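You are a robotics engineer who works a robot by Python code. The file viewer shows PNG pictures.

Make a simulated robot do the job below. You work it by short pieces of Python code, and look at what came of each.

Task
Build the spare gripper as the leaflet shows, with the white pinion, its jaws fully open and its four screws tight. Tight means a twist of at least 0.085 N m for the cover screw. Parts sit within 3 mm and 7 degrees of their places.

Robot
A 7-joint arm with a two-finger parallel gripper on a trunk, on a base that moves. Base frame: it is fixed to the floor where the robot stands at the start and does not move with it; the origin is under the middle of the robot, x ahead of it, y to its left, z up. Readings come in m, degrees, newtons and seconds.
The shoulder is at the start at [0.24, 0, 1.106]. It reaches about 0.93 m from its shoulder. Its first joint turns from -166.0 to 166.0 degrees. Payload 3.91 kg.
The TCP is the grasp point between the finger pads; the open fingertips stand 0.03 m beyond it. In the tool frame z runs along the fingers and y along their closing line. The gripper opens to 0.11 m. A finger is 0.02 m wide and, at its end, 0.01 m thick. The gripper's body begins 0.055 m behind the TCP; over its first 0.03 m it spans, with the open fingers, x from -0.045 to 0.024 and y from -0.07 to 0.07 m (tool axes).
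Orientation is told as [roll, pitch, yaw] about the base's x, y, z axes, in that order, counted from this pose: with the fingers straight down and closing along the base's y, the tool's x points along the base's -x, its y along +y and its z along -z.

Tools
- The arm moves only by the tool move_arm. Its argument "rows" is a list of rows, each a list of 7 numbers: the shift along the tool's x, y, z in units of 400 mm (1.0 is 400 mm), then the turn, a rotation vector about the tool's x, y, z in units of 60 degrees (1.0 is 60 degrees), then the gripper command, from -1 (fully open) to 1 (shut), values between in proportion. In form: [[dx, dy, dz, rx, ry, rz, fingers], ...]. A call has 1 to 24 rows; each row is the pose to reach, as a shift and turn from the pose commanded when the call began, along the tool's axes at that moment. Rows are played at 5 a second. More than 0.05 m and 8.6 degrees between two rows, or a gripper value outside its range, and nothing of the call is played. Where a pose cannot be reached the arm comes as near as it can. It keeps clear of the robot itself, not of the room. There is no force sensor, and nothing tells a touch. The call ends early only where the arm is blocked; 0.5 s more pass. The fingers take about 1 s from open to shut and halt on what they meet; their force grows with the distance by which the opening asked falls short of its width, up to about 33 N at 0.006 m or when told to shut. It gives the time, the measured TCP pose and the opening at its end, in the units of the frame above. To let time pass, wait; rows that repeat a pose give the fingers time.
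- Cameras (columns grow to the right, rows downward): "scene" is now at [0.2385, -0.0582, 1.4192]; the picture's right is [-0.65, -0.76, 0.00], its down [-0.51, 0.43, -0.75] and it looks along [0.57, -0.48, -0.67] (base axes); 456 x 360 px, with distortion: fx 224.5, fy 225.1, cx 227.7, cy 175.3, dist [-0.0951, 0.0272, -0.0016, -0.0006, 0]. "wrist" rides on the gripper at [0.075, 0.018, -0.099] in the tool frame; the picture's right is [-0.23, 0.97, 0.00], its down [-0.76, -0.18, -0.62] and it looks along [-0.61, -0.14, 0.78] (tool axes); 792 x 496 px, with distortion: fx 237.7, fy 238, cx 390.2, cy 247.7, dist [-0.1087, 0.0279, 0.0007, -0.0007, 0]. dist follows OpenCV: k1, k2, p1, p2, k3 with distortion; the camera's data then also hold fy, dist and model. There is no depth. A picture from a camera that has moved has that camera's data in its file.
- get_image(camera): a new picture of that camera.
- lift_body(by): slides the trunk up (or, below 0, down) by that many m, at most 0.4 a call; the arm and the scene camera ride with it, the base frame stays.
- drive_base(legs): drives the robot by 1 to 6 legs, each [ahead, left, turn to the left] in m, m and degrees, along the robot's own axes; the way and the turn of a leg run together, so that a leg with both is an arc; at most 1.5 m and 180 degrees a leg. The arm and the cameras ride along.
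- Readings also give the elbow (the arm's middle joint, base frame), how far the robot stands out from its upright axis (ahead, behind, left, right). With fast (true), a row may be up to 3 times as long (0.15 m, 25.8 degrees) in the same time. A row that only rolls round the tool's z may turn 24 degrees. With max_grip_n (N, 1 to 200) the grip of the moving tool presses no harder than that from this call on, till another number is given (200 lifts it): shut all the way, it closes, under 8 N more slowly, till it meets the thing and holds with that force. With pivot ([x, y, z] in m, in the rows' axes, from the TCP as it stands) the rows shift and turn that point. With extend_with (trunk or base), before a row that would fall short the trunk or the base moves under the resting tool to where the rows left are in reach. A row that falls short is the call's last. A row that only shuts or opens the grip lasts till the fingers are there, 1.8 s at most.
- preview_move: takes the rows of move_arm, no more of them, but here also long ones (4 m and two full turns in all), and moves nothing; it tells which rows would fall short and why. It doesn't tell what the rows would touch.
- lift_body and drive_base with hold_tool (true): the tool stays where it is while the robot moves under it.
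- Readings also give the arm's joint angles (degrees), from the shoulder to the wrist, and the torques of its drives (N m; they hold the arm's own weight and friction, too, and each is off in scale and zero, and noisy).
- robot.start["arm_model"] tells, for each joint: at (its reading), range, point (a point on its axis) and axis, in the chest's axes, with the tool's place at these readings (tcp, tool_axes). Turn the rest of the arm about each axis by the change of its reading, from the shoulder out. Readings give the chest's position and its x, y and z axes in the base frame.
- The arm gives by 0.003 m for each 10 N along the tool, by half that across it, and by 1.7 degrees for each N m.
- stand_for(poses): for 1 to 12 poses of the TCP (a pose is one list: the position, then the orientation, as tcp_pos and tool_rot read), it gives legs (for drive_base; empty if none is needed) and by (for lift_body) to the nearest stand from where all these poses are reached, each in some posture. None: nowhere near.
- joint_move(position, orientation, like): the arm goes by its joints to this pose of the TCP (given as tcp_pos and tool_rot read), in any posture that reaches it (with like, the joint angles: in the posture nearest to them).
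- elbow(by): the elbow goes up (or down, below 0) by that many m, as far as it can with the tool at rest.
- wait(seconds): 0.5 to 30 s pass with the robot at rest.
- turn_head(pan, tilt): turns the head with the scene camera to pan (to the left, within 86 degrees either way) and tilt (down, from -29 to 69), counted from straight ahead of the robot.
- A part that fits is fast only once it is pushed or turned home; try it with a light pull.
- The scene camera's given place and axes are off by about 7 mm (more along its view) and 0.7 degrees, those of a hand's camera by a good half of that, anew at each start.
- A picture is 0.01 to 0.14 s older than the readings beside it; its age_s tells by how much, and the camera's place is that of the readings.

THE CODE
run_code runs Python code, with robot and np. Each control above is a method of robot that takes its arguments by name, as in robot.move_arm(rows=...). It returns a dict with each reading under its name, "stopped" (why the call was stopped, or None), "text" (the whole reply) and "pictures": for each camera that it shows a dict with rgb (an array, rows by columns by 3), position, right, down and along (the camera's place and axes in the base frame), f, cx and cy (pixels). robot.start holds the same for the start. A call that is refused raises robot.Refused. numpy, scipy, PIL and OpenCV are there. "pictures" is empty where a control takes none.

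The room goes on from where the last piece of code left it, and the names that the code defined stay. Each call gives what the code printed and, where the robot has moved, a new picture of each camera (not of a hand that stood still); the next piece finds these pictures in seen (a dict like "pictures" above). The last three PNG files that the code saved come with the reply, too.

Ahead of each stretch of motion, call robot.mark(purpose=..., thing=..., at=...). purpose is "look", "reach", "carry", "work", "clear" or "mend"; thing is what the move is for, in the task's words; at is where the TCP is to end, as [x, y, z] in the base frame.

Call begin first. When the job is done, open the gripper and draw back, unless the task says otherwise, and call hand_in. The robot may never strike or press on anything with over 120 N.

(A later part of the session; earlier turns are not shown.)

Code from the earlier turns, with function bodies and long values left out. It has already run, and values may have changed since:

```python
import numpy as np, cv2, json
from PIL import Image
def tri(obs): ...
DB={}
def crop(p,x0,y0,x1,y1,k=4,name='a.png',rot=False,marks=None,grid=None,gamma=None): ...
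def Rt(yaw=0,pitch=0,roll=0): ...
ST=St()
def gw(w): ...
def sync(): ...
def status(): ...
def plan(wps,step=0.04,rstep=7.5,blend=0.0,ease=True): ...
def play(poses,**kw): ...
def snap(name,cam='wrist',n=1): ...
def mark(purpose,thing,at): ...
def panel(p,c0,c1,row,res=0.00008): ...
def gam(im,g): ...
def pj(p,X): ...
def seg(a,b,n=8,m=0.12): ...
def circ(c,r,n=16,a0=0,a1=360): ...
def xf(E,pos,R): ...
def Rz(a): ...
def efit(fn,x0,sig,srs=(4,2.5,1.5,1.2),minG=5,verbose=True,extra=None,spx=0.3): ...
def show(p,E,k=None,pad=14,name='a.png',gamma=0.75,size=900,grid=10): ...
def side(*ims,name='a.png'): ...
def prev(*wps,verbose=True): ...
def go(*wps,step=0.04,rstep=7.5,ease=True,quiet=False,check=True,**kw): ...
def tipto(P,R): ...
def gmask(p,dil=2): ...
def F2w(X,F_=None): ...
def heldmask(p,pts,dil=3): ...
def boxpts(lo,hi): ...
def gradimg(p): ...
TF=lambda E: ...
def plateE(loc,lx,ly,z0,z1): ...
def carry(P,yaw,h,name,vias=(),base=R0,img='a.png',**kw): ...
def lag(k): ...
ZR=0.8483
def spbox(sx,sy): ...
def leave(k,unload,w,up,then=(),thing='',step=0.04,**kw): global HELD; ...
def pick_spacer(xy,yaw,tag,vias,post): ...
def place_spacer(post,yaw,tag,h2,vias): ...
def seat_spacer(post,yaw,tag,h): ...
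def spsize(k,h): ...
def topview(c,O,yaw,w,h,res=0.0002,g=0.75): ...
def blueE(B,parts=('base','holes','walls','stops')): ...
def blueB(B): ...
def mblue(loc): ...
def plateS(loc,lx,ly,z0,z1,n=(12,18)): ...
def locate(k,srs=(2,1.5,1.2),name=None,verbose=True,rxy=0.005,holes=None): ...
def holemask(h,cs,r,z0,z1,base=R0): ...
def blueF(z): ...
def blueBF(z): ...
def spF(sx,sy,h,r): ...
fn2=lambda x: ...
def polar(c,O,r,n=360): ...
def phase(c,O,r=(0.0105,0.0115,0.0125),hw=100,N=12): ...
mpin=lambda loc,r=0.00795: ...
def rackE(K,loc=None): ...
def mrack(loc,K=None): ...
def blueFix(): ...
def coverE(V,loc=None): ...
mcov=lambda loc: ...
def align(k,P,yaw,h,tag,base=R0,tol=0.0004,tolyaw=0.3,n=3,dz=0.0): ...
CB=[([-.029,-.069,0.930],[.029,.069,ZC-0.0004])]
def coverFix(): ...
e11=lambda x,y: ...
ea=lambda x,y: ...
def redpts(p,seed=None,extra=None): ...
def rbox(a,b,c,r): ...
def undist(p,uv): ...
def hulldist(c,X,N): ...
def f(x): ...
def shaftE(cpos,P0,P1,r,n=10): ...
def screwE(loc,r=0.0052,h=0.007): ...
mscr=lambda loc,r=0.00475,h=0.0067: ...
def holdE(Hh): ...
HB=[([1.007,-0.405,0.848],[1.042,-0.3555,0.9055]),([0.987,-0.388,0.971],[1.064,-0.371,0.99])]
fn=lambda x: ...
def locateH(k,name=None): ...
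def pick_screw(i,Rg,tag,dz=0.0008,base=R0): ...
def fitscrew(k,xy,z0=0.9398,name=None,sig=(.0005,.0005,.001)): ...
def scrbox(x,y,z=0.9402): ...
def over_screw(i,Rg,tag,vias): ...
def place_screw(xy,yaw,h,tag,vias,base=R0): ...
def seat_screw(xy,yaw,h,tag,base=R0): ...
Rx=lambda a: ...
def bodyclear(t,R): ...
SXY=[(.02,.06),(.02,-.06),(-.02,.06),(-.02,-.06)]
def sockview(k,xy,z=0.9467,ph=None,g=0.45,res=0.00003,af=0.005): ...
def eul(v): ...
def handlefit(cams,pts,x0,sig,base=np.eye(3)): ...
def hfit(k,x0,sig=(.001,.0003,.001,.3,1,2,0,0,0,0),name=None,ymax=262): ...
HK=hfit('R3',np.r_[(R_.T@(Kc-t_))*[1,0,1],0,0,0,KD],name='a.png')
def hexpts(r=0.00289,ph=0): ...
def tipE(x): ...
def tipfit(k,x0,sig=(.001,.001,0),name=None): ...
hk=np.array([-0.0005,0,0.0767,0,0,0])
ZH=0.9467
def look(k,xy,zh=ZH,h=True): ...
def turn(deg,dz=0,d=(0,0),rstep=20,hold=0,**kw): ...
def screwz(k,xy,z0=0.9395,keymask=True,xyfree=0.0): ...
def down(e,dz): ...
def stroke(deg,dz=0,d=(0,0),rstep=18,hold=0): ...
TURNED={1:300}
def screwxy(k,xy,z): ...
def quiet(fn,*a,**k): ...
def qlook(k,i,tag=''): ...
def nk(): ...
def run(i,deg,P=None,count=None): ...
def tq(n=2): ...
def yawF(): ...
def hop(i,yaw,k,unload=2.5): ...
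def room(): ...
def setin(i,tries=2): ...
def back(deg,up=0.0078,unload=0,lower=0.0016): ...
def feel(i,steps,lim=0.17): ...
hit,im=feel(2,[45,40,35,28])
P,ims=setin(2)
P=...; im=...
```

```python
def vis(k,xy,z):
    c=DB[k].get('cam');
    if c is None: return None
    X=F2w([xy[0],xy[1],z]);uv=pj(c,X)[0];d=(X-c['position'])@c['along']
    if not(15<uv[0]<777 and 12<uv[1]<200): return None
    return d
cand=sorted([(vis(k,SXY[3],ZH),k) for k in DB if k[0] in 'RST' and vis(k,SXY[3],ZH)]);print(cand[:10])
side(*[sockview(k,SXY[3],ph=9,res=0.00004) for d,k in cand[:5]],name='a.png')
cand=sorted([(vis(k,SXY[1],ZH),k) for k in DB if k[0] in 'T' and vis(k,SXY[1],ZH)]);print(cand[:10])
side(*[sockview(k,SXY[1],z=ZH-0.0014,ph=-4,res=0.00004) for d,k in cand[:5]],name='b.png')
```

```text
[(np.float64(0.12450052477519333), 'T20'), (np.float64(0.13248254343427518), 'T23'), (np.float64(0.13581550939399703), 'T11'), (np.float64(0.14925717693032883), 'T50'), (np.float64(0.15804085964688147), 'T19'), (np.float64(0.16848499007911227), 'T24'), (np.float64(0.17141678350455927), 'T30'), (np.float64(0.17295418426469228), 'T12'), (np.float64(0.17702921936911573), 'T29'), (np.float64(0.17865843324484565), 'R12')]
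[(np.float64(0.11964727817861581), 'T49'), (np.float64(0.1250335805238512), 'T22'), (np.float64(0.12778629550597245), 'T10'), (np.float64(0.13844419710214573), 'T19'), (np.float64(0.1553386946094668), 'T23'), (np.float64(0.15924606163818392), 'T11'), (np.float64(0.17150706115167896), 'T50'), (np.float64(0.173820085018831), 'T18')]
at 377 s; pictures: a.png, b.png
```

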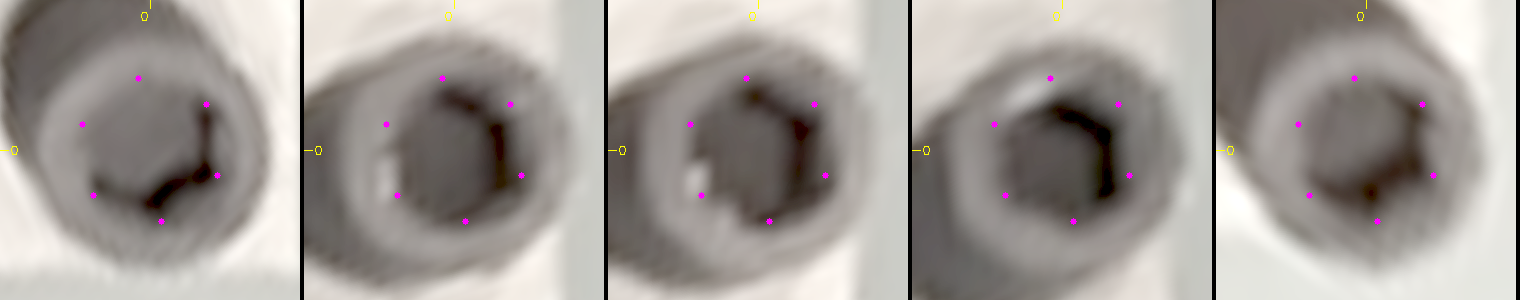

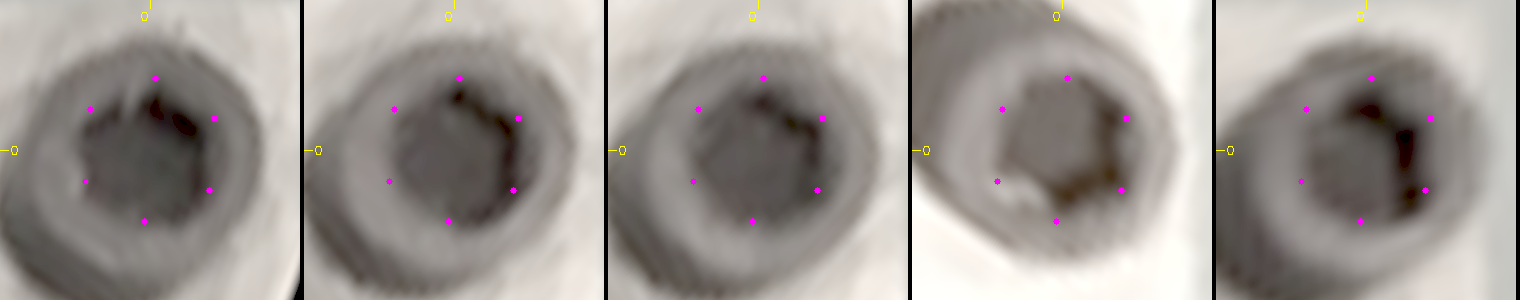

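```python
hop(3,246,'T57');TURNED[3]=0;P,ims=setin(3);first=int(min(167-ST.r['joint angles'][6],318));print(first)
ims.append(run(3,first,P))
for _ in range(3):
    back(303);P,im=setin(3);ims+=[im[1],run(3,303,P,300)]
side(*ims[:2],*ims[-2:])
```

```text
T58 hover  turned    0 tip [-19.92 -59.7  950.85] yaw -114.2 lag -1.0 t3 -8.7 t7 0.08 w 0.0155 q7 -152 handle [ -0.65  -0.33 -35.78] [-0.28  0.63] t 381.9
    tip in hand [-1.54 -0.23 77.3 ] e [-0.27  0.12]
T59 in     turned    0 tip [-19.63 -59.7  943.64] yaw -114.3 lag 0.2 t3 -8.2 t7 0.03 w 0.0155 q7 -152 handle [ -0.65  -0.27 -35.75] [-0.2   0.62] t 382.9
318
T60 end    turned  318 tip [-19.09 -60.5  942.72] yaw -72.2 lag 0.0 t3 -8.4 t7 0.04 w 0.0155 q7 161 handle [ -0.87  -0.35 -35.49] [-0.26  0.58] t 387.1
T61 hover  turned  318 tip [-19.26 -59.9  948.02] yaw -129.4 lag -0.9 t3 -8.1 t7 0.03 w 0.0155 q7 -138 handle [ -0.72  -0.32 -35.67] [-0.05  0.81] t 391.0
    tip in hand [-1.37 -0.73 77.37] e [-0.55 -0.6 ]
T62 in     turned  318 tip [-20.26 -60.06 942.39] yaw -129.1 lag -0.2 t3 -7.0 t7 0.00 w 0.0155 q7 -138 handle [ -0.66  -0.32 -35.83] [-0.11  0.83] t 392.0
T63 end    turned  618 tip [-19.95 -60.91 940.92] yaw -71.8 lag -1.0 t3 -8.5 t7 0.03 w 0.0155 q7 160 handle [ -0.81  -0.43 -35.69] [-0.26  0.68] t 395.9
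T64 hover  turned  618 tip [-19.46 -59.69 947.3 ] yaw -129.0 lag -0.9 t3 -8.6 t7 0.10 w 0.0155 q7 -138 handle [ -0.68  -0.27 -35.89] [-0.12  0.64] t 399.8
    tip in hand [-1.22 -0.66 77.29] e [-0.81 -0.46]
T65 in     turned  618 tip [-20.39 -59.82 941.78] yaw -129.1 lag -0.2 t3 -6.9 t7 -0.02 w 0.0155 q7 -138 handle [ -0.61  -0.27 -35.94] [-0.03  0.73] t 400.6
T66 end    turned  918 tip [-20.14 -61.14 940.1 ] yaw -71.9 lag -1.2 t3 -7.6 t7 0.07 w 0.0155 q7 160 handle [ -0.81  -0.37 -35.76] [-0.12  0.57] t 404.6
T67 hover  turned  918 tip [-20.29 -59.58 946.56] yaw -129.3 lag -0.9 t3 -8.2 t7 0.09 w 0.0155 q7 -138 handle [ -0.55  -0.25 -36.18] [0.12 0.7 ] t 408.6
    tip in hand [-0.86 -0.45 77.11] e [-0.2  -0.65]
T68 in     turned  918 tip [-20.81 -60.03 941.09] yaw -129.3 lag -0.2 t3 -8.1 t7 0.12 w 0.0155 q7 -138 handle [ -0.58  -0.3  -36.13] [0.1  0.76] t 409.7
T69 end    turned 1218 tip [-20.35 -60.75 939.7 ] yaw -71.8 lag -0.9 t3 -8.2 t7 0.01 w 0.0155 q7 160 handle [ -0.74  -0.36 -35.94] [-0.2   0.64] t 413.8
at 414 s; pictures: scene, wrist, a.png
```

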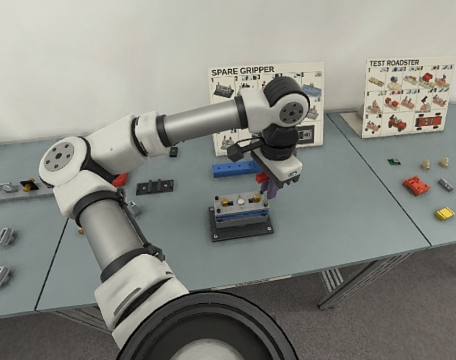

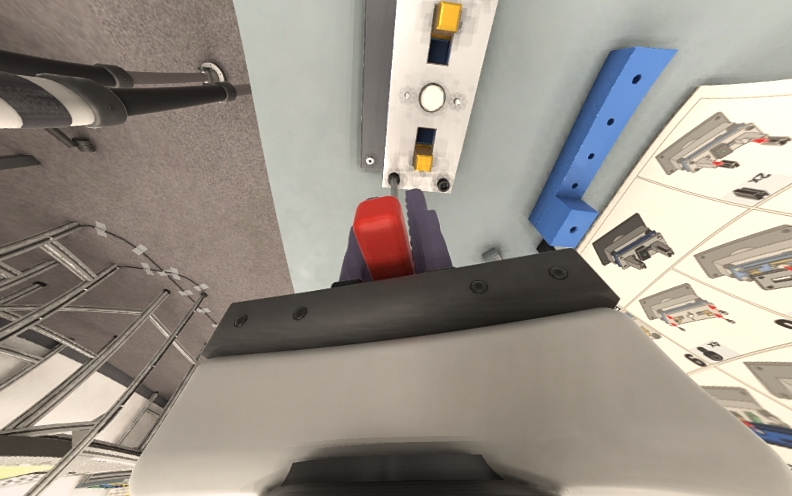

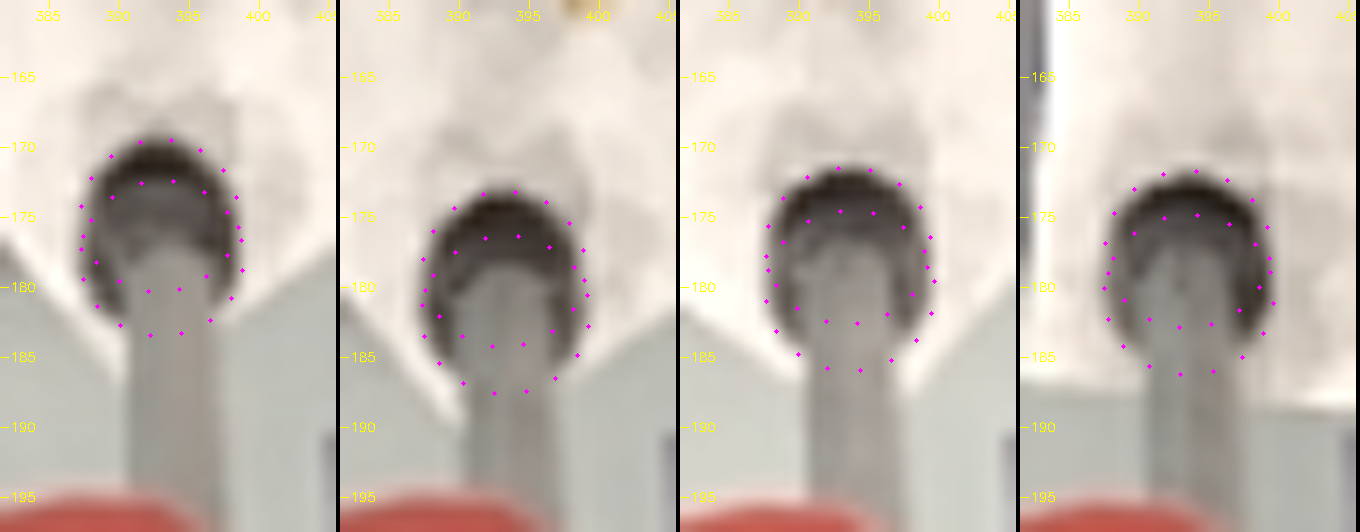

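```python
back(303);P,ims=setin(3);ims.append(run(3,235,P,232))
assert ST.r['joint torques'][6]<0.17
hit,im=feel(3,[30,20,14],lim=0.26);print(hit,room());side(*ims,im)
```

```text
T70 hover  turned 1218 tip [-19.72 -60.54 945.45] yaw -129.2 lag -1.4 t3 -8.0 t7 0.05 w 0.0155 q7 -138 handle [ -0.61  -0.28 -36.11] [-0.09  0.66] t 417.8
    tip in hand [-0.72 -0.23 77.05] e [-0.55  0.55]
T71 in     turned 1218 tip [-20.07 -60.07 940.54] yaw -129.2 lag -0.6 t3 -8.3 t7 -0.02 w 0.0155 q7 -138 handle [ -0.64  -0.34 -36.04] [-0.04  0.76] t 418.7
T72 end    turned 1450 tip [-20.2  -60.4  939.86] yaw -4.0 lag -0.7 t3 -8.4 t7 0.08 w 0.0155 q7 94 handle [ -0.69  -0.38 -35.97] [-0.2   0.74] t 422.2
T73 feel   turned 1480 tip [-19.85 -60.18 939.94] yaw -33.8 lag -0.6 t3 -7.9 t7 0.03 w 0.0155 q7 123 handle [ -0.84  -0.4  -35.65] [-0.29  0.56] t 423.3
T74 feel   turned 1500 tip [-19.7  -60.17 939.7 ] yaw -54.0 lag -0.8 t3 -8.4 t7 0.21 w 0.0155 q7 143 handle [ -0.84  -0.49 -35.6 ] [-0.25  0.69] t 424.3
T75 feel   turned 1514 tip [-19.9  -60.28 939.6 ] yaw -67.9 lag -0.9 t3 -8.6 t7 0.25 w 0.0155 q7 156 handle [ -0.85  -0.47 -35.6 ] [-0.28  0.55] t 425.0
False 9.699999999999989
at 425 s; pictures: scene, wrist, a.png
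```

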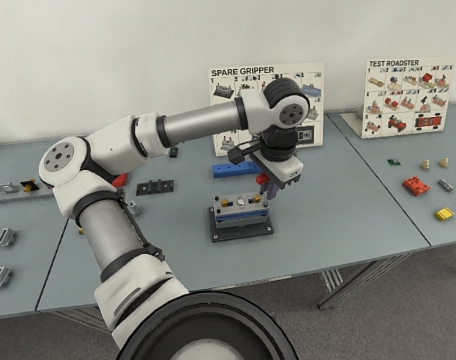

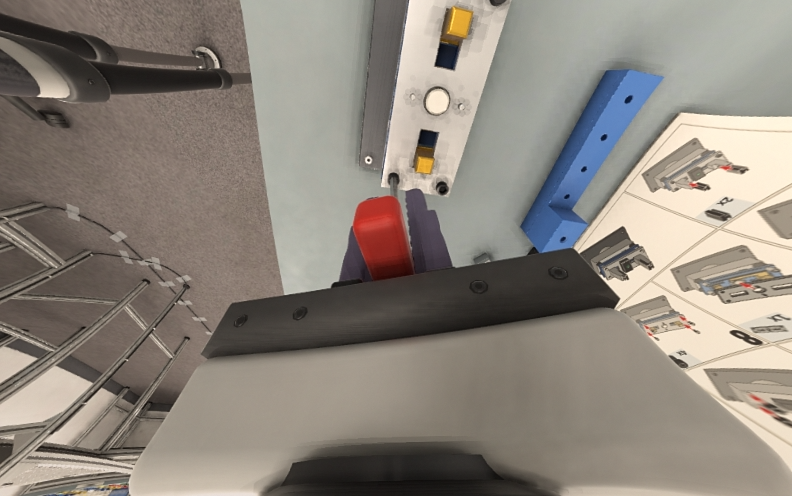

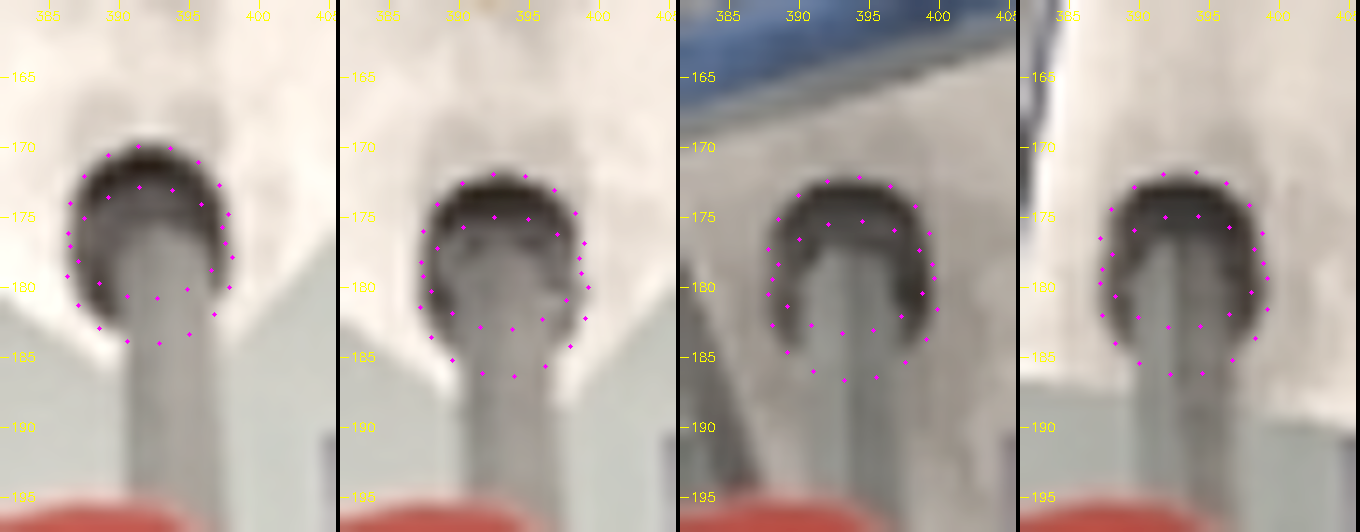

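```python
hop(1,236,'T75');P,ims=setin(1);first=int(min(171-ST.r['joint angles'][6],318));print(first)
ims.append(run(1,first,P,first-3))
back(303);P,im=setin(1);ims+=[im[1],run(1,303,P,300)]
back(303);P,im=setin(1);ims+=[im[1],run(1,1445-TURNED[1]+3,P,1445-TURNED[1])]
side(*ims[:2],*ims[-2:]);print(room())
```

```text
T76 hover  turned  600 tip [ 20.98 -59.44 949.66] yaw -124.0 lag -1.1 t3 -8.7 t7 0.10 w 0.0155 q7 -137 handle [ -0.57  -0.3  -36.08] [-0.1   0.66] t 429.3
    tip in hand [-0.65 -0.31 77.03] e [-1.05 -0.76]
T77 in     turned  600 tip [ 20.05 -60.1  942.02] yaw -124.2 lag -0.2 t3 -8.5 t7 0.04 w 0.0155 q7 -137 handle [ -0.57  -0.26 -36.01] [-0.07  0.54] t 430.4
308
T78 end    turned  905 tip [ 19.34 -60.   941.25] yaw -72.1 lag -0.2 t3 -9.2 t7 0.03 w 0.0155 q7 166 handle [ -0.81  -0.38 -35.69] [-0.38  0.61] t 434.6
T79 hover  turned  905 tip [ 20.09 -60.09 946.54] yaw -129.3 lag -1.2 t3 -8.5 t7 0.02 w 0.0155 q7 -132 handle [ -0.59  -0.26 -35.95] [0.05 0.73] t 438.5
    tip in hand [-0.78 -0.46 77.09] e [0.09 0.09]
T80 in     turned  905 tip [ 20.01 -60.02 941.22] yaw -129.3 lag -0.4 t3 -8.5 t7 0.03 w 0.0155 q7 -132 handle [ -0.61  -0.23 -35.94] [-0.13  0.64] t 439.3
T81 end    turned 1205 tip [ 19.33 -60.09 940.39] yaw -71.7 lag -0.5 t3 -9.0 t7 0.02 w 0.0155 q7 166 handle [ -0.73  -0.35 -35.85] [-0.31  0.68] t 443.2
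T82 hover  turned 1205 tip [ 19.22 -59.83 946.97] yaw -129.0 lag -0.2 t3 -9.2 t7 0.10 w 0.0155 q7 -132 handle [ -0.66  -0.27 -35.83] [-0.23  0.66] t 447.2
    tip in hand [-1.07 -0.11 77.18] e [0.61 0.29]
T83 in     turned 1205 tip [ 19.71 -59.91 940.19] yaw -129.2 lag 0.3 t3 -8.1 t7 0.06 w 0.0155 q7 -132 handle [ -0.6   -0.33 -35.94] [-0.13  0.83] t 448.2
T84 end    turned 1445 tip [ 21.42 -60.64 939.31] yaw -11.9 lag -0.1 t3 -8.6 t7 0.09 w 0.0155 q7 107 handle [ -0.82  -0.41 -35.92] [-0.15  0.65] t 451.6
58.599999999999994
at 452 s; pictures: scene, wrist, a.png
```

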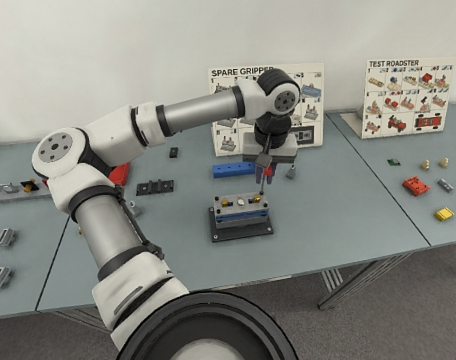

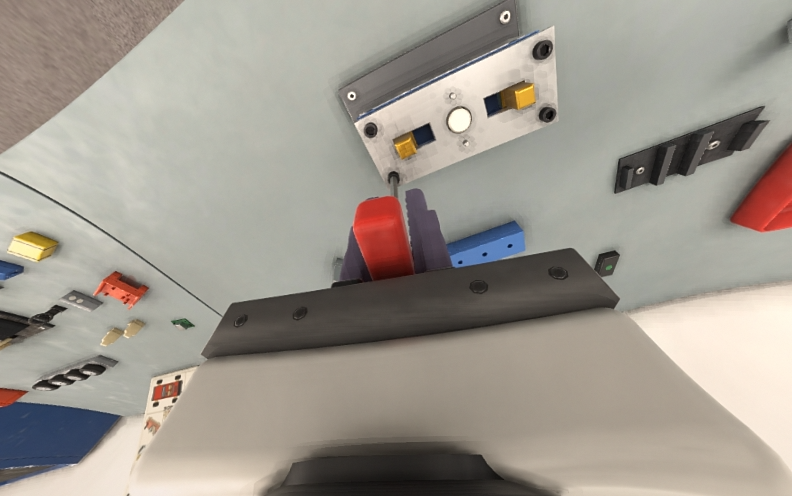

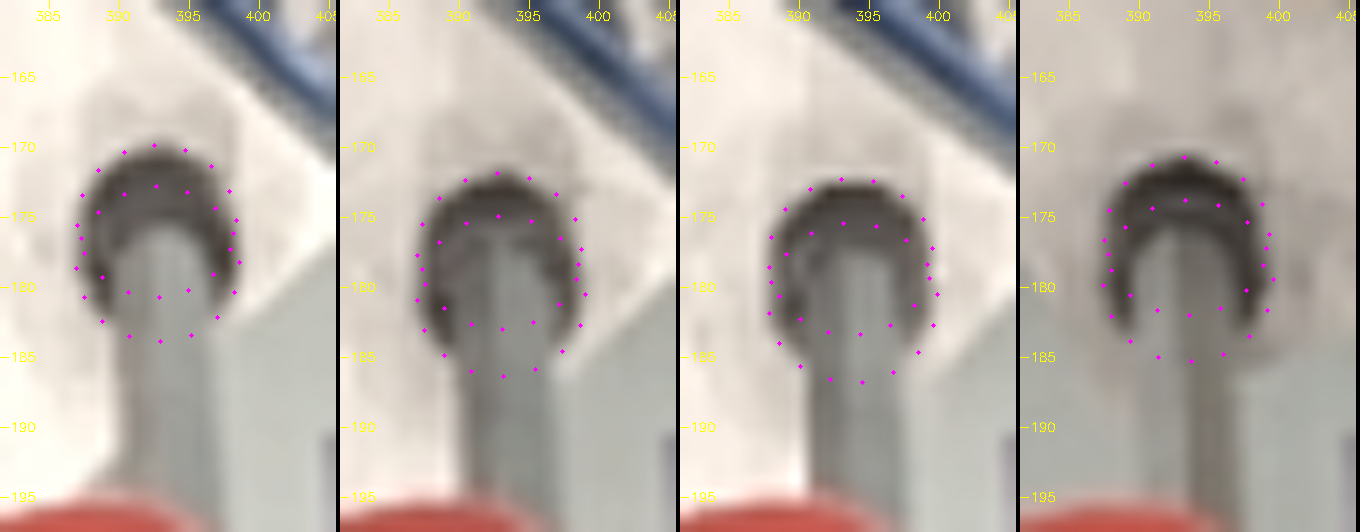

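```python
hit,im=feel(1,[33,20,11],lim=0.26);print(hit,room());side(im)
```

```text
T85 feel   turned 1478 tip [ 20.93 -61.28 939.51] yaw -45.2 lag 0.2 t3 -9.2 t7 0.04 w 0.0155 q7 141 handle [ -0.77  -0.41 -35.9 ] [-0.05  0.65] t 452.8
T86 feel   turned 1498 tip [ 20.61 -60.88 939.29] yaw -64.8 lag 0.0 t3 -8.8 t7 0.16 w 0.0155 q7 160 handle [ -0.81  -0.4  -35.81] [-0.28  0.44] t 453.9
T87 feel   turned 1509 tip [ 20.43 -60.99 939.2 ] yaw -76.1 lag -0.0 t3 -8.0 t7 0.18 w 0.0155 q7 171 handle [ -0.76  -0.36 -35.9 ] [-0.27  0.39] t 454.7
False -4.699999999999989
at 455 s; pictures: scene, wrist, a.png
```

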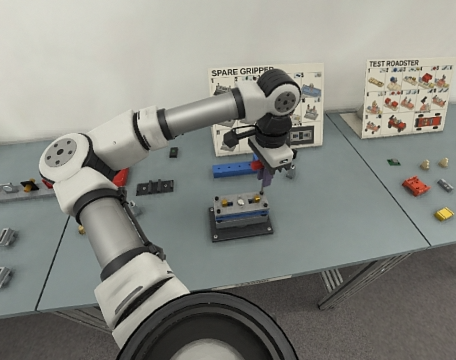

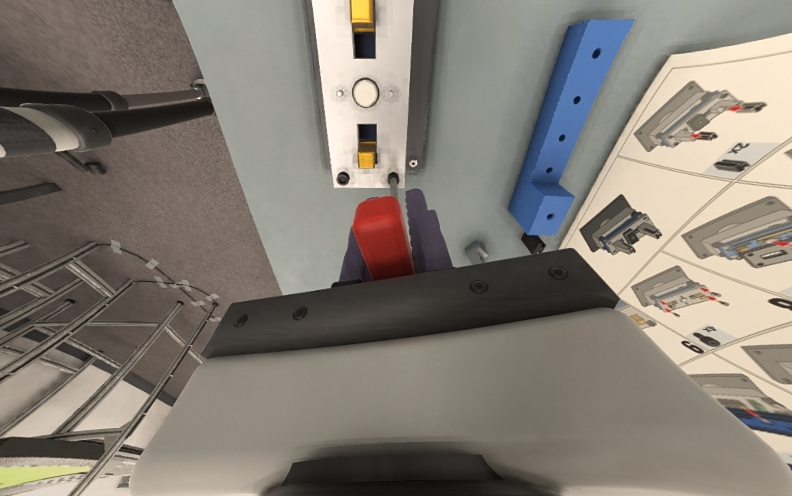

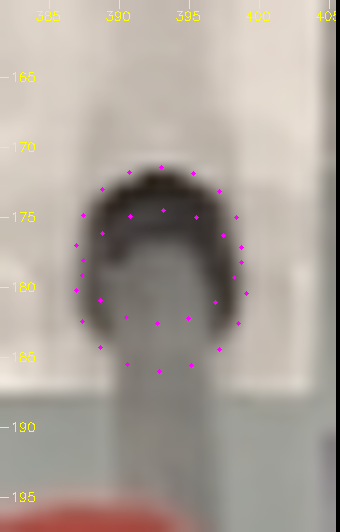

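```python
back(63,unload=2.5);P,ims=setin(1);TURNED[1]-=3
for s in(11,5):
    stroke(s);TURNED[1]+=s;P,im=qlook(nk(),1,'tight')
    if ST.r['joint torques'][6]>0.225 or ST.r['grip_width']>0.0159: break
side(*ims,im)
```

```text
T88 hover  turned 1509 tip [ 20.92 -60.08 944.67] yaw -13.0 lag -0.8 t3 -9.2 t7 0.07 w 0.0155 q7 109 handle [ -0.83  -0.37 -35.75] [-0.2   0.57] t 456.8
    tip in hand [-0.91 -0.52 77.26] e [-0.62  0.33]
T89 in     turned 1509 tip [ 20.48 -60.38 939.96] yaw -13.2 lag 0.1 t3 -8.1 t7 0.06 w 0.0155 q7 109 handle [ -0.87  -0.36 -35.68] [-0.15  0.53] t 457.6
T90 tight  turned 1517 tip [ 20.41 -60.45 939.36] yaw -23.9 lag -0.5 t3 -9.2 t7 0.24 w 0.0155 q7 120 handle [ -0.8   -0.45 -35.81] [-0.04  0.61] t 458.4
at 458 s; pictures: scene, wrist, a.png
```

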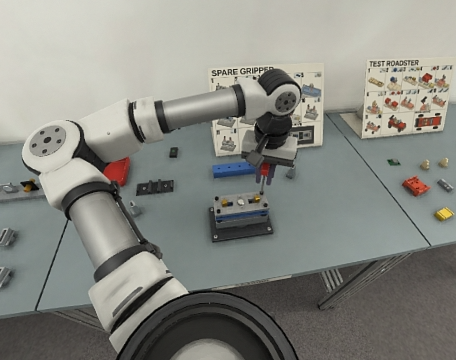

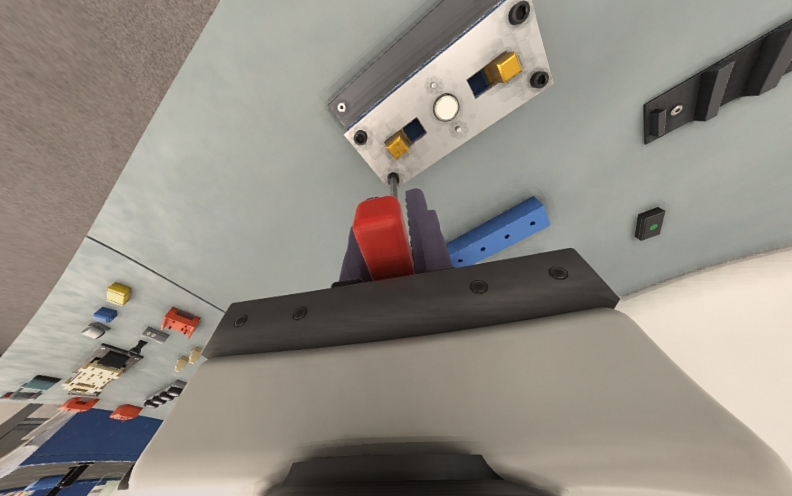

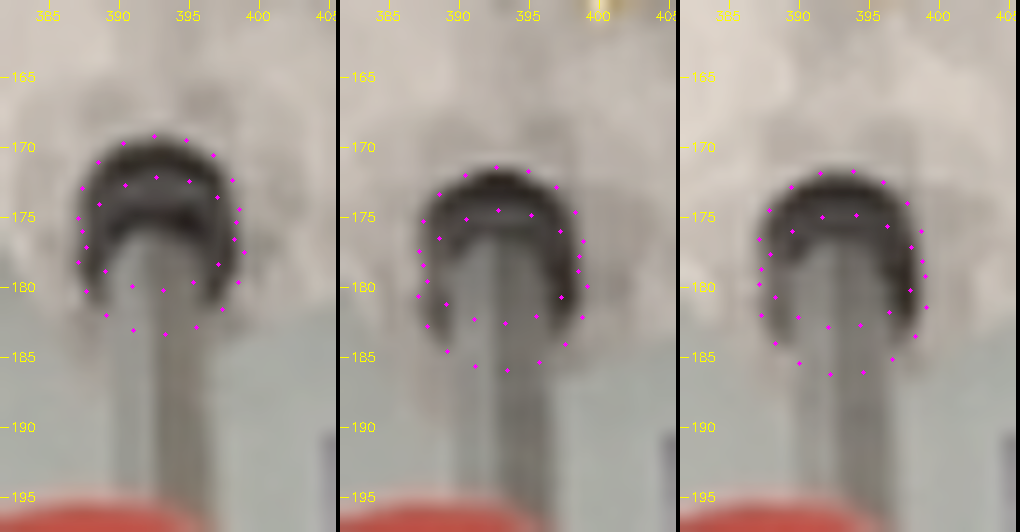

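```python
KHOLE=np.array([1.0247,-0.3794,0.907]);Rk=Rt(180.5)
mark('carry','hex key',[KHOLE[0],KHOLE[1],0.945])
CB[:]=[b for b in CB if not (abs(abs((b[0][0]+b[1][0])/2)-0.02)<1e-4 and abs(abs((b[0][1]+b[1][1])/2)-0.06)<1e-4)]+[scrbox(x,y,0.9369) for x,y in SXY];print(len(CB))
R1=ST.R@Rz(-2.5);p0=ST.p.copy()
t=KHOLE+[0,0,0.007]-Rk@hk[:3]
poses=[(p0,R1,ST.g),(p0+[0,0,0.004],R1,ST.g),(p0+[0,0,0.011],R1,ST.g)]
sv=(ST.p,ST.R);ST.p,ST.R=poses[-1][:2]
poses+=plan([(p0+[0.02,-0.004,0.028],Rt(10)),(p0+[0.11,-0.03,0.03],Rt(110)),(t+[0,0,0.022],Rk),(t,)],0.02,8.2);ST.p,ST.R=sv
assert prev((p0+[0.02,-0.004,0.028],Rt(10)),(p0+[0.11,-0.03,0.03],Rt(110)),(t+[0,0,0.022],Rk),(t,))
assert play(poses);status()
HB[:]=HB[:1];snap('U1');t_,R_=locateH('U1',name='a.png');x,im=tipfit('U1',hk[:3]);print('tip',t_+R_@x)
c=DB['U1']['cam'];side(im,crop(DB['U1'],380,160,408,196,16,None,marks=pj(c,circ(KHOLE,0.004,16)[:,:3]),gamma=0.7,grid=5),name='b.png')
```

```text
5
PREVIEW every row is in reach
t 465.2 tcp [ 1.0241 -0.382   0.9909] rpy [   0.      0.   -179.65] w 0.0155 err_mm [-1.5 -2.1 -0.4] rot [ 0.    0.   -0.15] stop None
   q [-21.1, 107.3, 97.1, 82.9, 71.8, 85.5, -60.2] tau [-0.22, 15.96, -9.29, -1.38, 0.24, -0.11, -0.02] elbow [ 0.815 -0.085  1.214]
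U1 hand [1025.51 -380.68  989.52] [   0.05   -0.22 -179.7 ] vis-read [ 2.4  2.2 -1.7] vis-cmd [-0.1 -0.8 -1.7] sd [0.21 0.16 0.4 ]
U1 tip in tool [-1.04 -0.46 77.26] [0.12 0.07 0.  ]
tip [ 1.0242 -0.3803  0.9123]
at 465 s; pictures: scene, wrist, a.png, b.png
```

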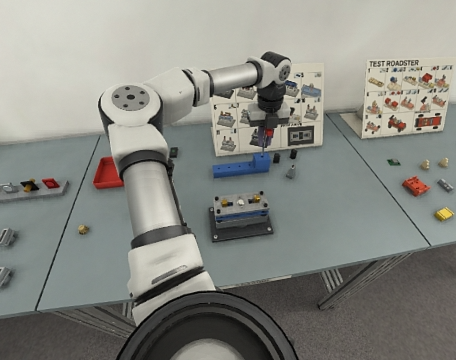

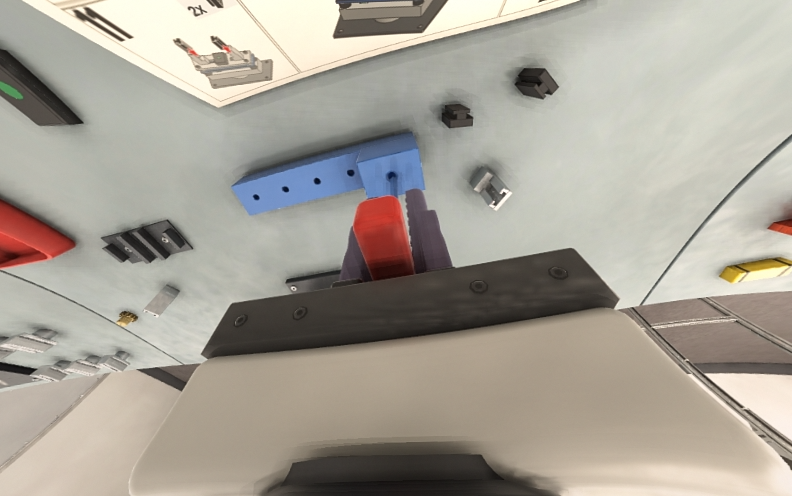

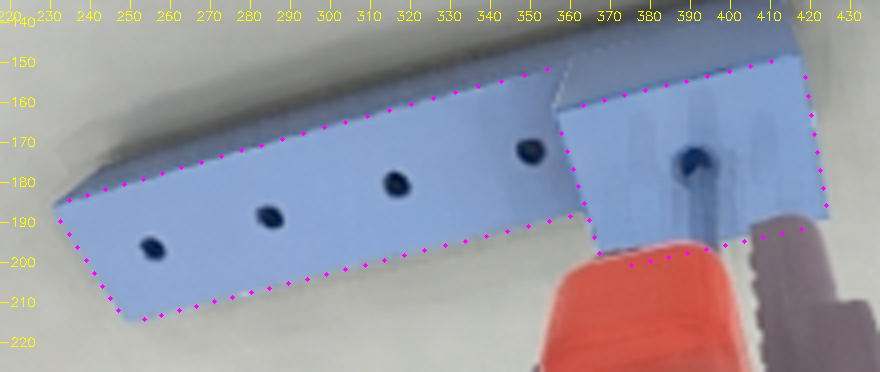

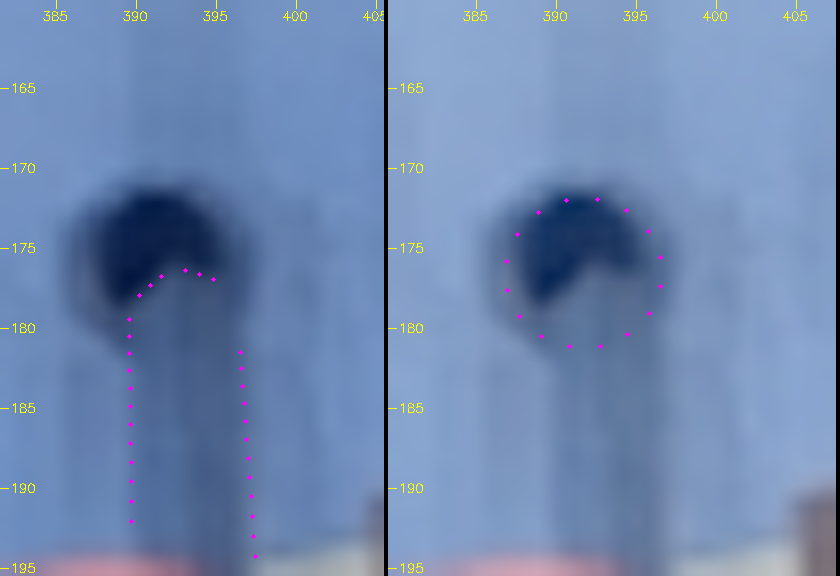

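```python
p0=ST.p+[0.0007,0.0011,0]
play([(p0+[0,0,-z],ST.R,ST.g) for z in(0.001,0.0035,0.007,0.011)]);snap('U2');t_,R_=locateH('U2');print(ST.r['joint torques'],'tip',t_+R_@hk[:3])
assert lag('U2')[2]<0.8
e=np.array([1.0250,-0.3791])-(t_+R_@hk[:3])[:2]
go((ST.p+[e[0]*0.6,e[1]*0.6,0.9452-t_[2]],),step=0.008,quiet=True);snap('U3');t_,R_=locateH('U3');print(ST.r['joint torques']);hfit('U3',HK,ymax=250,name='a.png');
```

```text
U2 hand [1026.54 -379.44  978.75] [   0.06   -0.21 -179.74] vis-read [ 1.7  2.4 -1.6] vis-cmd [ 0.2 -0.6 -1.5] sd [0.19 0.15 0.35]
[-0.15, 16.26, -9.31, -1.69, 0.22, -0.02, 0.04] tip [ 1.0253 -0.379   0.9015]
U3 hand [1026.37 -379.23  945.35] [  -0.06   -0.21 -179.26] vis-read [ 2.5  1.9 -1.3] vis-cmd [ 0.2 -0.4 -1.4] sd [0.18 0.14 0.36]
[-0.5, 16.05, -9.37, -1.07, 0.22, -0.08, 0.07]
handle [ -0.54  -0.09 -36.16] [-0.08  0.03  0.53] [37.84  7.78  8.9   3.8 ] sd [0.21 0.15 0.53] [0.29 0.86 0.36] n 46 med 0.08 mean -0.01
at 468 s; pictures: scene, wrist, a.png
```

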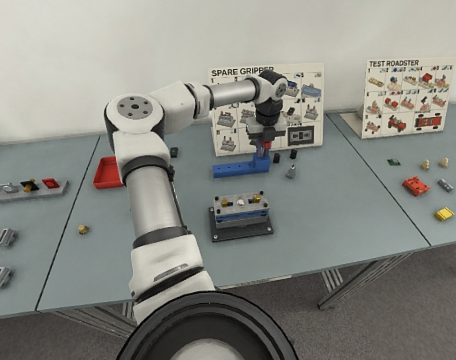

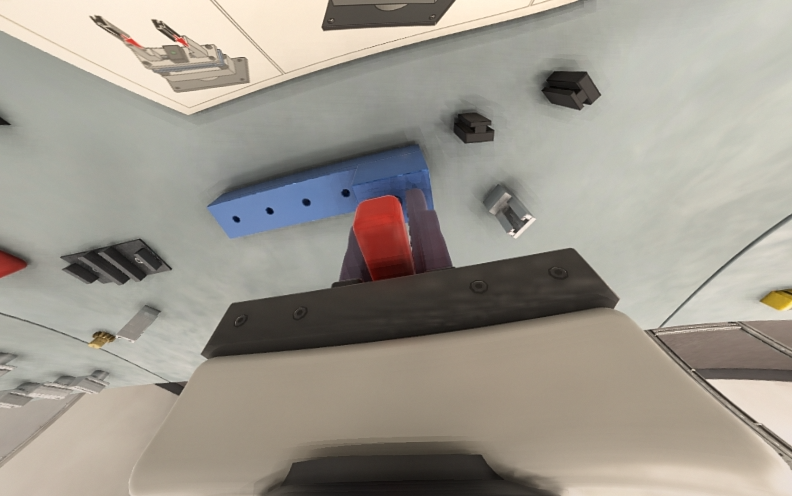

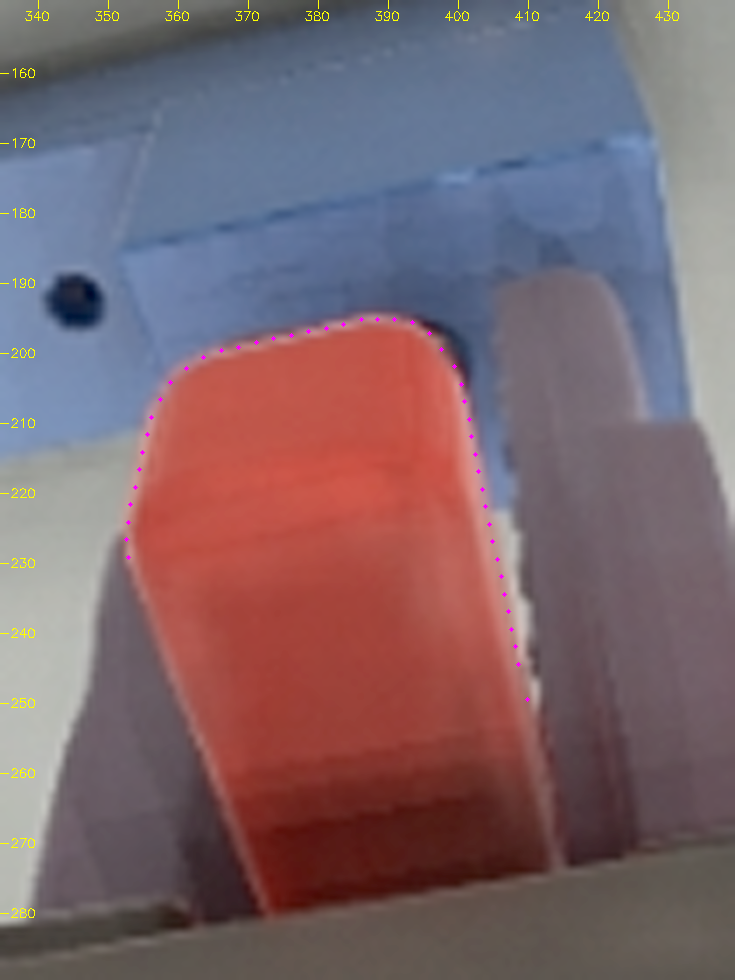

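```python
def best(X,n=6,pre=None,maxrow=330):
    out=[]
    for k,p in DB.items():
        if 'cam' not in p or p['rgb'].shape[1]!=792: continue
        if pre and k[0] not in pre: continue
        c=p['cam'];d=(np.array(X)-c['position'])@c['along']
        if d<0.03: continue
        v=(np.array(X)-c['position']);
        if d/np.linalg.norm(v)<0.42: continue
        uv=pj(c,X)[0]
        if not(25<uv[0]<767 and 20<uv[1]<maxrow): continue
        m=gmask(p,12)|heldmask(p,[boxpts([-0.038,-0.008,-0.044],[0.038,0.008,-0.026])] if k[0] in 'RSTU' else [],8)
        if m[int(uv[1]),int(uv[0])]: continue
        out.append((round(np.linalg.norm(v),3),k,uv.round().astype(int).tolist(),round(float(np.degrees(np.arctan2(-v[1],-v[0]))))))
    return sorted(out)[:n]
B=best([1.13,-0.07,0.855],40);print(B)
def cr(k,X,r=32,s=6,g=0.6):
    uv=pj(DB[k]['cam'],X)[0];return crop(DB[k],uv[0]-r,uv[1]-r,uv[0]+r,uv[1]+r,s,None,gamma=g,grid=10)
side(*[cr(b[1],[1.13,-0.07,0.855]) for b in B[:4]],name='a.png')
Image.fromarray(gam(np.hstack([panel('L2',3,5,1,0.00012),panel('L3',3,5,1,0.00012)[:,:0]]),0.8)).save('b.png')
```

```text
[(np.float64(0.287), 'O2', [679, 197], -135), (np.float64(0.287), 'O3', [679, 197], -135), (np.float64(0.296), 'O1', [655, 188], -136), (np.float64(0.325), 'P2', [663, 247], -129), (np.float64(0.325), 'P3', [663, 247], -129), (np.float64(0.332), 'P1', [645, 236], -129), (np.float64(0.396), 'U2', [40, 129], -95), (np.float64(0.403), 'U1', [54, 127], -96), (np.float64(0.412), 'T28', [691, 103], -167), (np.float64(0.415), 'G6', [724, 232], -167), (np.float64(0.415), 'T14', [678, 122], -167), (np.float64(0.415), 'T27', [679, 122], -167), (np.float64(0.416), 'T7', [677, 121], -167), (np.float64(0.417), 'T1', [676, 122], -167), (np.float64(0.418), 'T26', [668, 138], -167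), (np.float64(0.418), 'T4', [673, 124], -167), (np.float64(0.422), 'T20', [140, 176], -140), (np.float64(0.429), 'G5', [690, 220], -167), (np.float64(0.429), 'R1', [101, 121], -96), (np.float64(0.436), 'G4', [678, 218], -168), (np.float64(0.44), 'T53', [737, 91], -168), (np.float64(0.448), 'T21', [229, 267], -143), (np.float64(0.449), 'T43', [692, 146], -168), (np.float64(0.449), 'T46', [689, 148], -168), (np.float64(0.45), 'T35', [688, 147], -168), (np.float64(0.45), 'T38', [690, 146], -168), (np.float64(0.452), 'D7', [748, 202], -147), (np.float64(0.456), 'D6', [737, 199], -147), (np.float64(0.46), 'D5', [722, 198], -148), (np.float64(0.461), 'O6', [702, 223], -147), (np.float64(0.463), 'O5', [698, 222], -147), (np.float64(0.467), 'T52', [616, 232], -167), (np.float64(0.47), 'O4', [687, 219], -147), (np.float64(0.473), 'O7', [682, 214], -147), (np.float64(0.482), 'E5', [749, 224], -150), (np.float64(0.485), 'E4', [733, 220], -150), (np.float64(0.487), 'T90', [657, 211], -147), (np.float64(0.497), 'T84', [613, 253], -146), (np.float64(0.497), 'T89', [616, 249], -146), (np.float64(0.5), 'T88', [613, 247], -146)]
at 468 s; pictures: a.png, b.png
```

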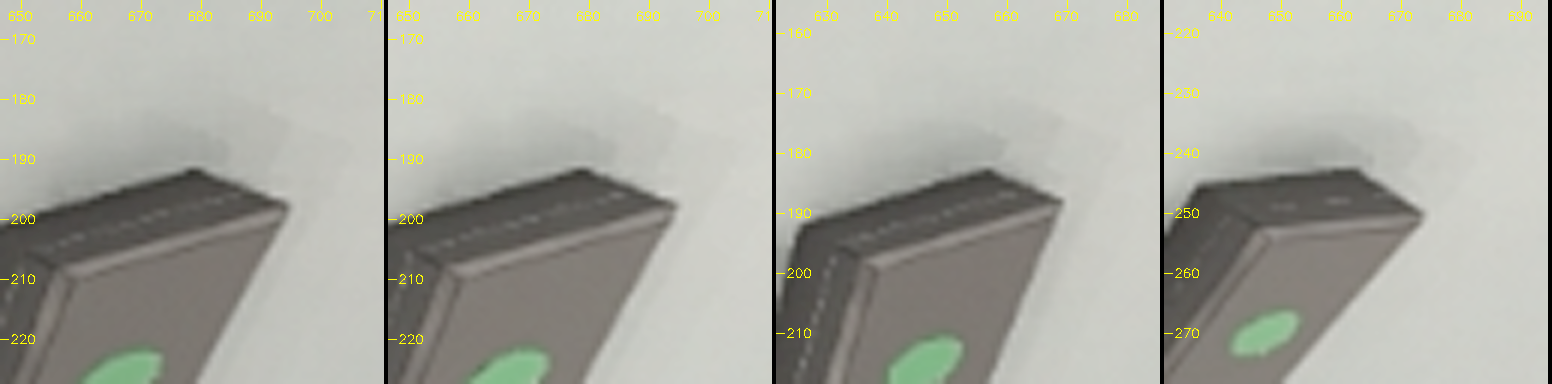

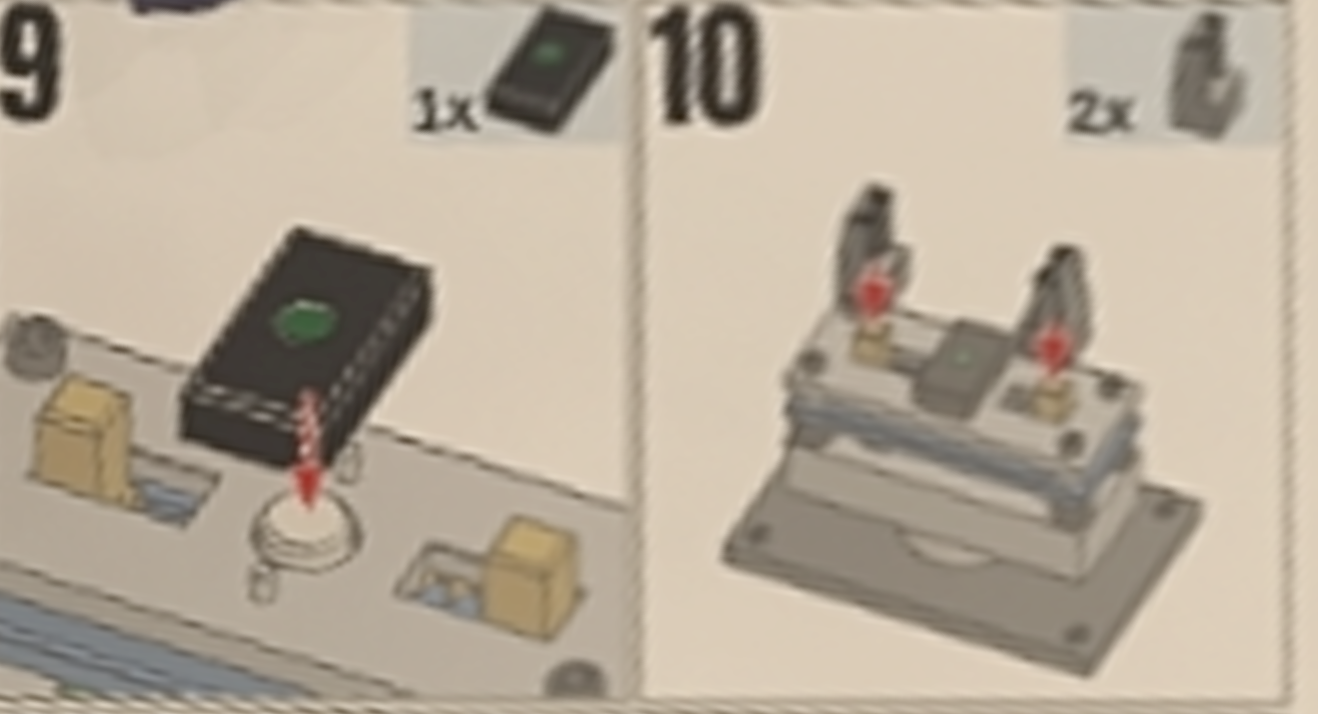

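```python
def greenc(k,X,r=60):
    p=DB[k];uv=pj(p['cam'],X)[0];im=p['rgb'].astype(float);g=(im[...,1]-im[...,0])/(im[...,1]+im[...,0]+10);g2=(im[...,1]-im[...,2])/(im[...,1]+im[...,2]+10)
    yy,xx=np.mgrid[:496,:792];m=(g>0.14)&(g2>0.08)&(np.hypot(xx-uv[0],yy-uv[1])<r);return np.array([xx[m].mean(),yy[m].mean()])
KS=['O1','O2','P1','P2','R1','T28','T20','T90']
X,res=tri([(DB[k]['cam'],greenc(k,[1.14,-0.07,0.858])) for k in KS]);print(X,res)
side(*[topview(DB[k]['cam'],X,0,0.08,0.08,0.0002,0.6) for k in['O2','R1','T28','T20']])
```

```text
[ 1.1535 -0.0777  0.8595] [array([-0.7, -0.3]), array([-0. , -0.6]), array([-0.4,  0.3]), array([-0.1, -0.2]), array([-1.1, -0.1]), array([-0.1,  0.5]), array([-0.1,  0.3]), array([ 0.1, -0. ])]
at 468 s; pictures: a.png
```

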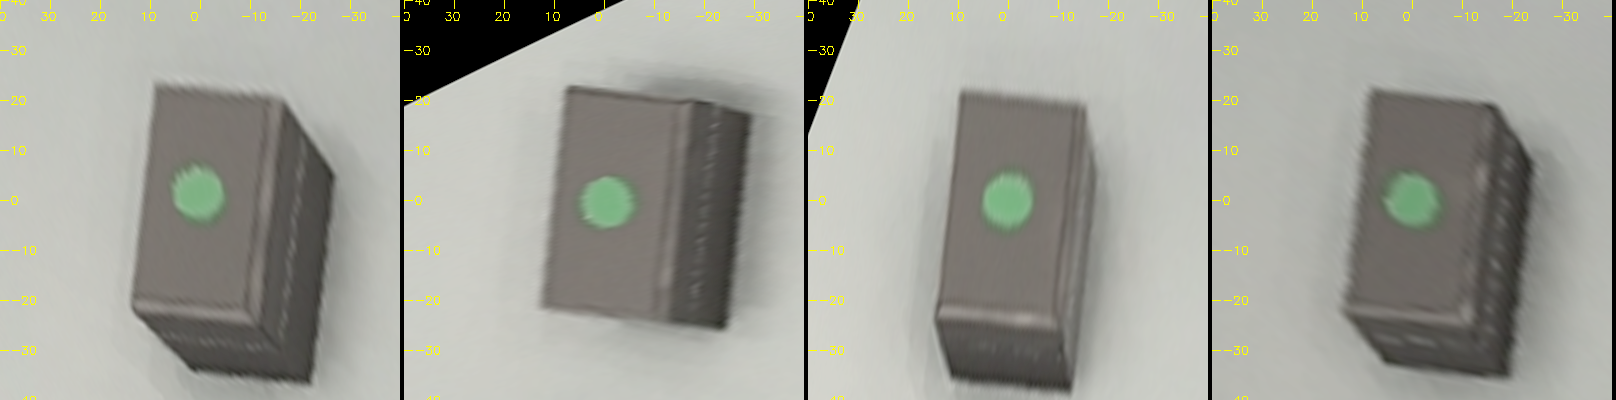

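```python
def sensE(loc,lx=0.046,ly=0.026,h=0.012,ch=0.001):
    """outline of the sensor: origin in the middle of its underside"""
    hx,hy=lx/2,ly/2;E=[circ([0,0,h],0.005,12)];L=np.array(loc)
    for ax,half,oth in((0,hx,hy),(1,hy,hx)):
        for s in(1,-1):
            def P(a,b,z): return [a,b,z] if ax==0 else [b,a,z]
            d=s*L[ax]-half;n=10 if ax==1 else 6
            if d>0.004: E.append(seg(P(s*half,-oth,0),P(s*half,oth,0),n))
            elif -d<(L[2]-h): E.append(seg(P(s*half,-oth,h-ch),P(s*half,oth,h-ch),n))
            else: E.append(seg(P(s*(half-ch),-oth,h),P(s*(half-ch),oth,h),n))
    for sx in(1,-1):
        for sy in(1,-1):
            if (sx*L[0]>hx)!=(sy*L[1]>hy): E.append(seg([sx*hx,sy*hy,0],[sx*hx,sy*hy,h-ch],3,0.2))
    return np.vstack(E)
def multi(ks,model,x0,sig,srs=(2.5,1.5,1.2),free=0.0004,masks=None):
    """one part in several located pictures; every camera may shift a little"""
    n=len(x0);cs=[DB[k]['cam'] for k in ks];ms=[gmask(DB[k]) for k in ks] if masks is None else masks;x0=np.array(x0,float);locs=[Rz(-x0[3])@(c['position']-x0[:3]) for c in cs]
    fn=lambda x:[(c,xf(model(l,*x[4:n]),x[:3]+x[n+3*i:n+3*i+3],Rz(x[3])),m) for i,(c,l,m) in enumerate(zip(cs,locs,ms))]
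    x,sd=efit(fn,np.r_[x0,np.zeros(3*len(ks))],list(sig)+[free]*3*len(ks),srs);print('pos',(x[:3]*1e3).round(2),'yaw',x[3].round(2),'dims',(x[4:n]*1e3).round(2),'sd',(sd[:3]*1e3).round(2),sd[3].round(2),(sd[4:n]*1e3).round(2))
    return x[:n],[show(c,E,name=None,size=380,pad=8,gamma=0.6) for c,E,m in fn(x)]
xs,ims=multi(['O1','O2','P1','R1','T28','T20'],sensE,[1.1537,-0.0785,0.8475,-6,0.046,0.026,0.012],[.002,.002,.001,2,.001,.001,.001],free=0.001)
side(*ims[:4]);XS=xs
Rs=Rt(180+xs[3]);ts=tipto([xs[0],xs[1],ZR+0.002],Rs)
p0=ST.p.copy();wps=[(p0+[0,0,0.04],),(p0+[0,0,0.088],),([1.05,-0.21,1.03],Rs,gw(0.044)),(ts+[-0.008,-0.008,0.085],),(ts+[0,0,0.04],)]
print(prev(*wps,(ts,)))
```

```text
n 298 / 300 med|r| 0.11 rms 0.29
pos [1152.79  -78.56  847.25] yaw -6.52 dims [45.5  25.42 12.82] sd [0.66 0.61 0.63] 0.13 [0.14 0.1  0.09]
PREVIEW every row is in reach
True
at 468 s; pictures: scene, wrist, a.png
```

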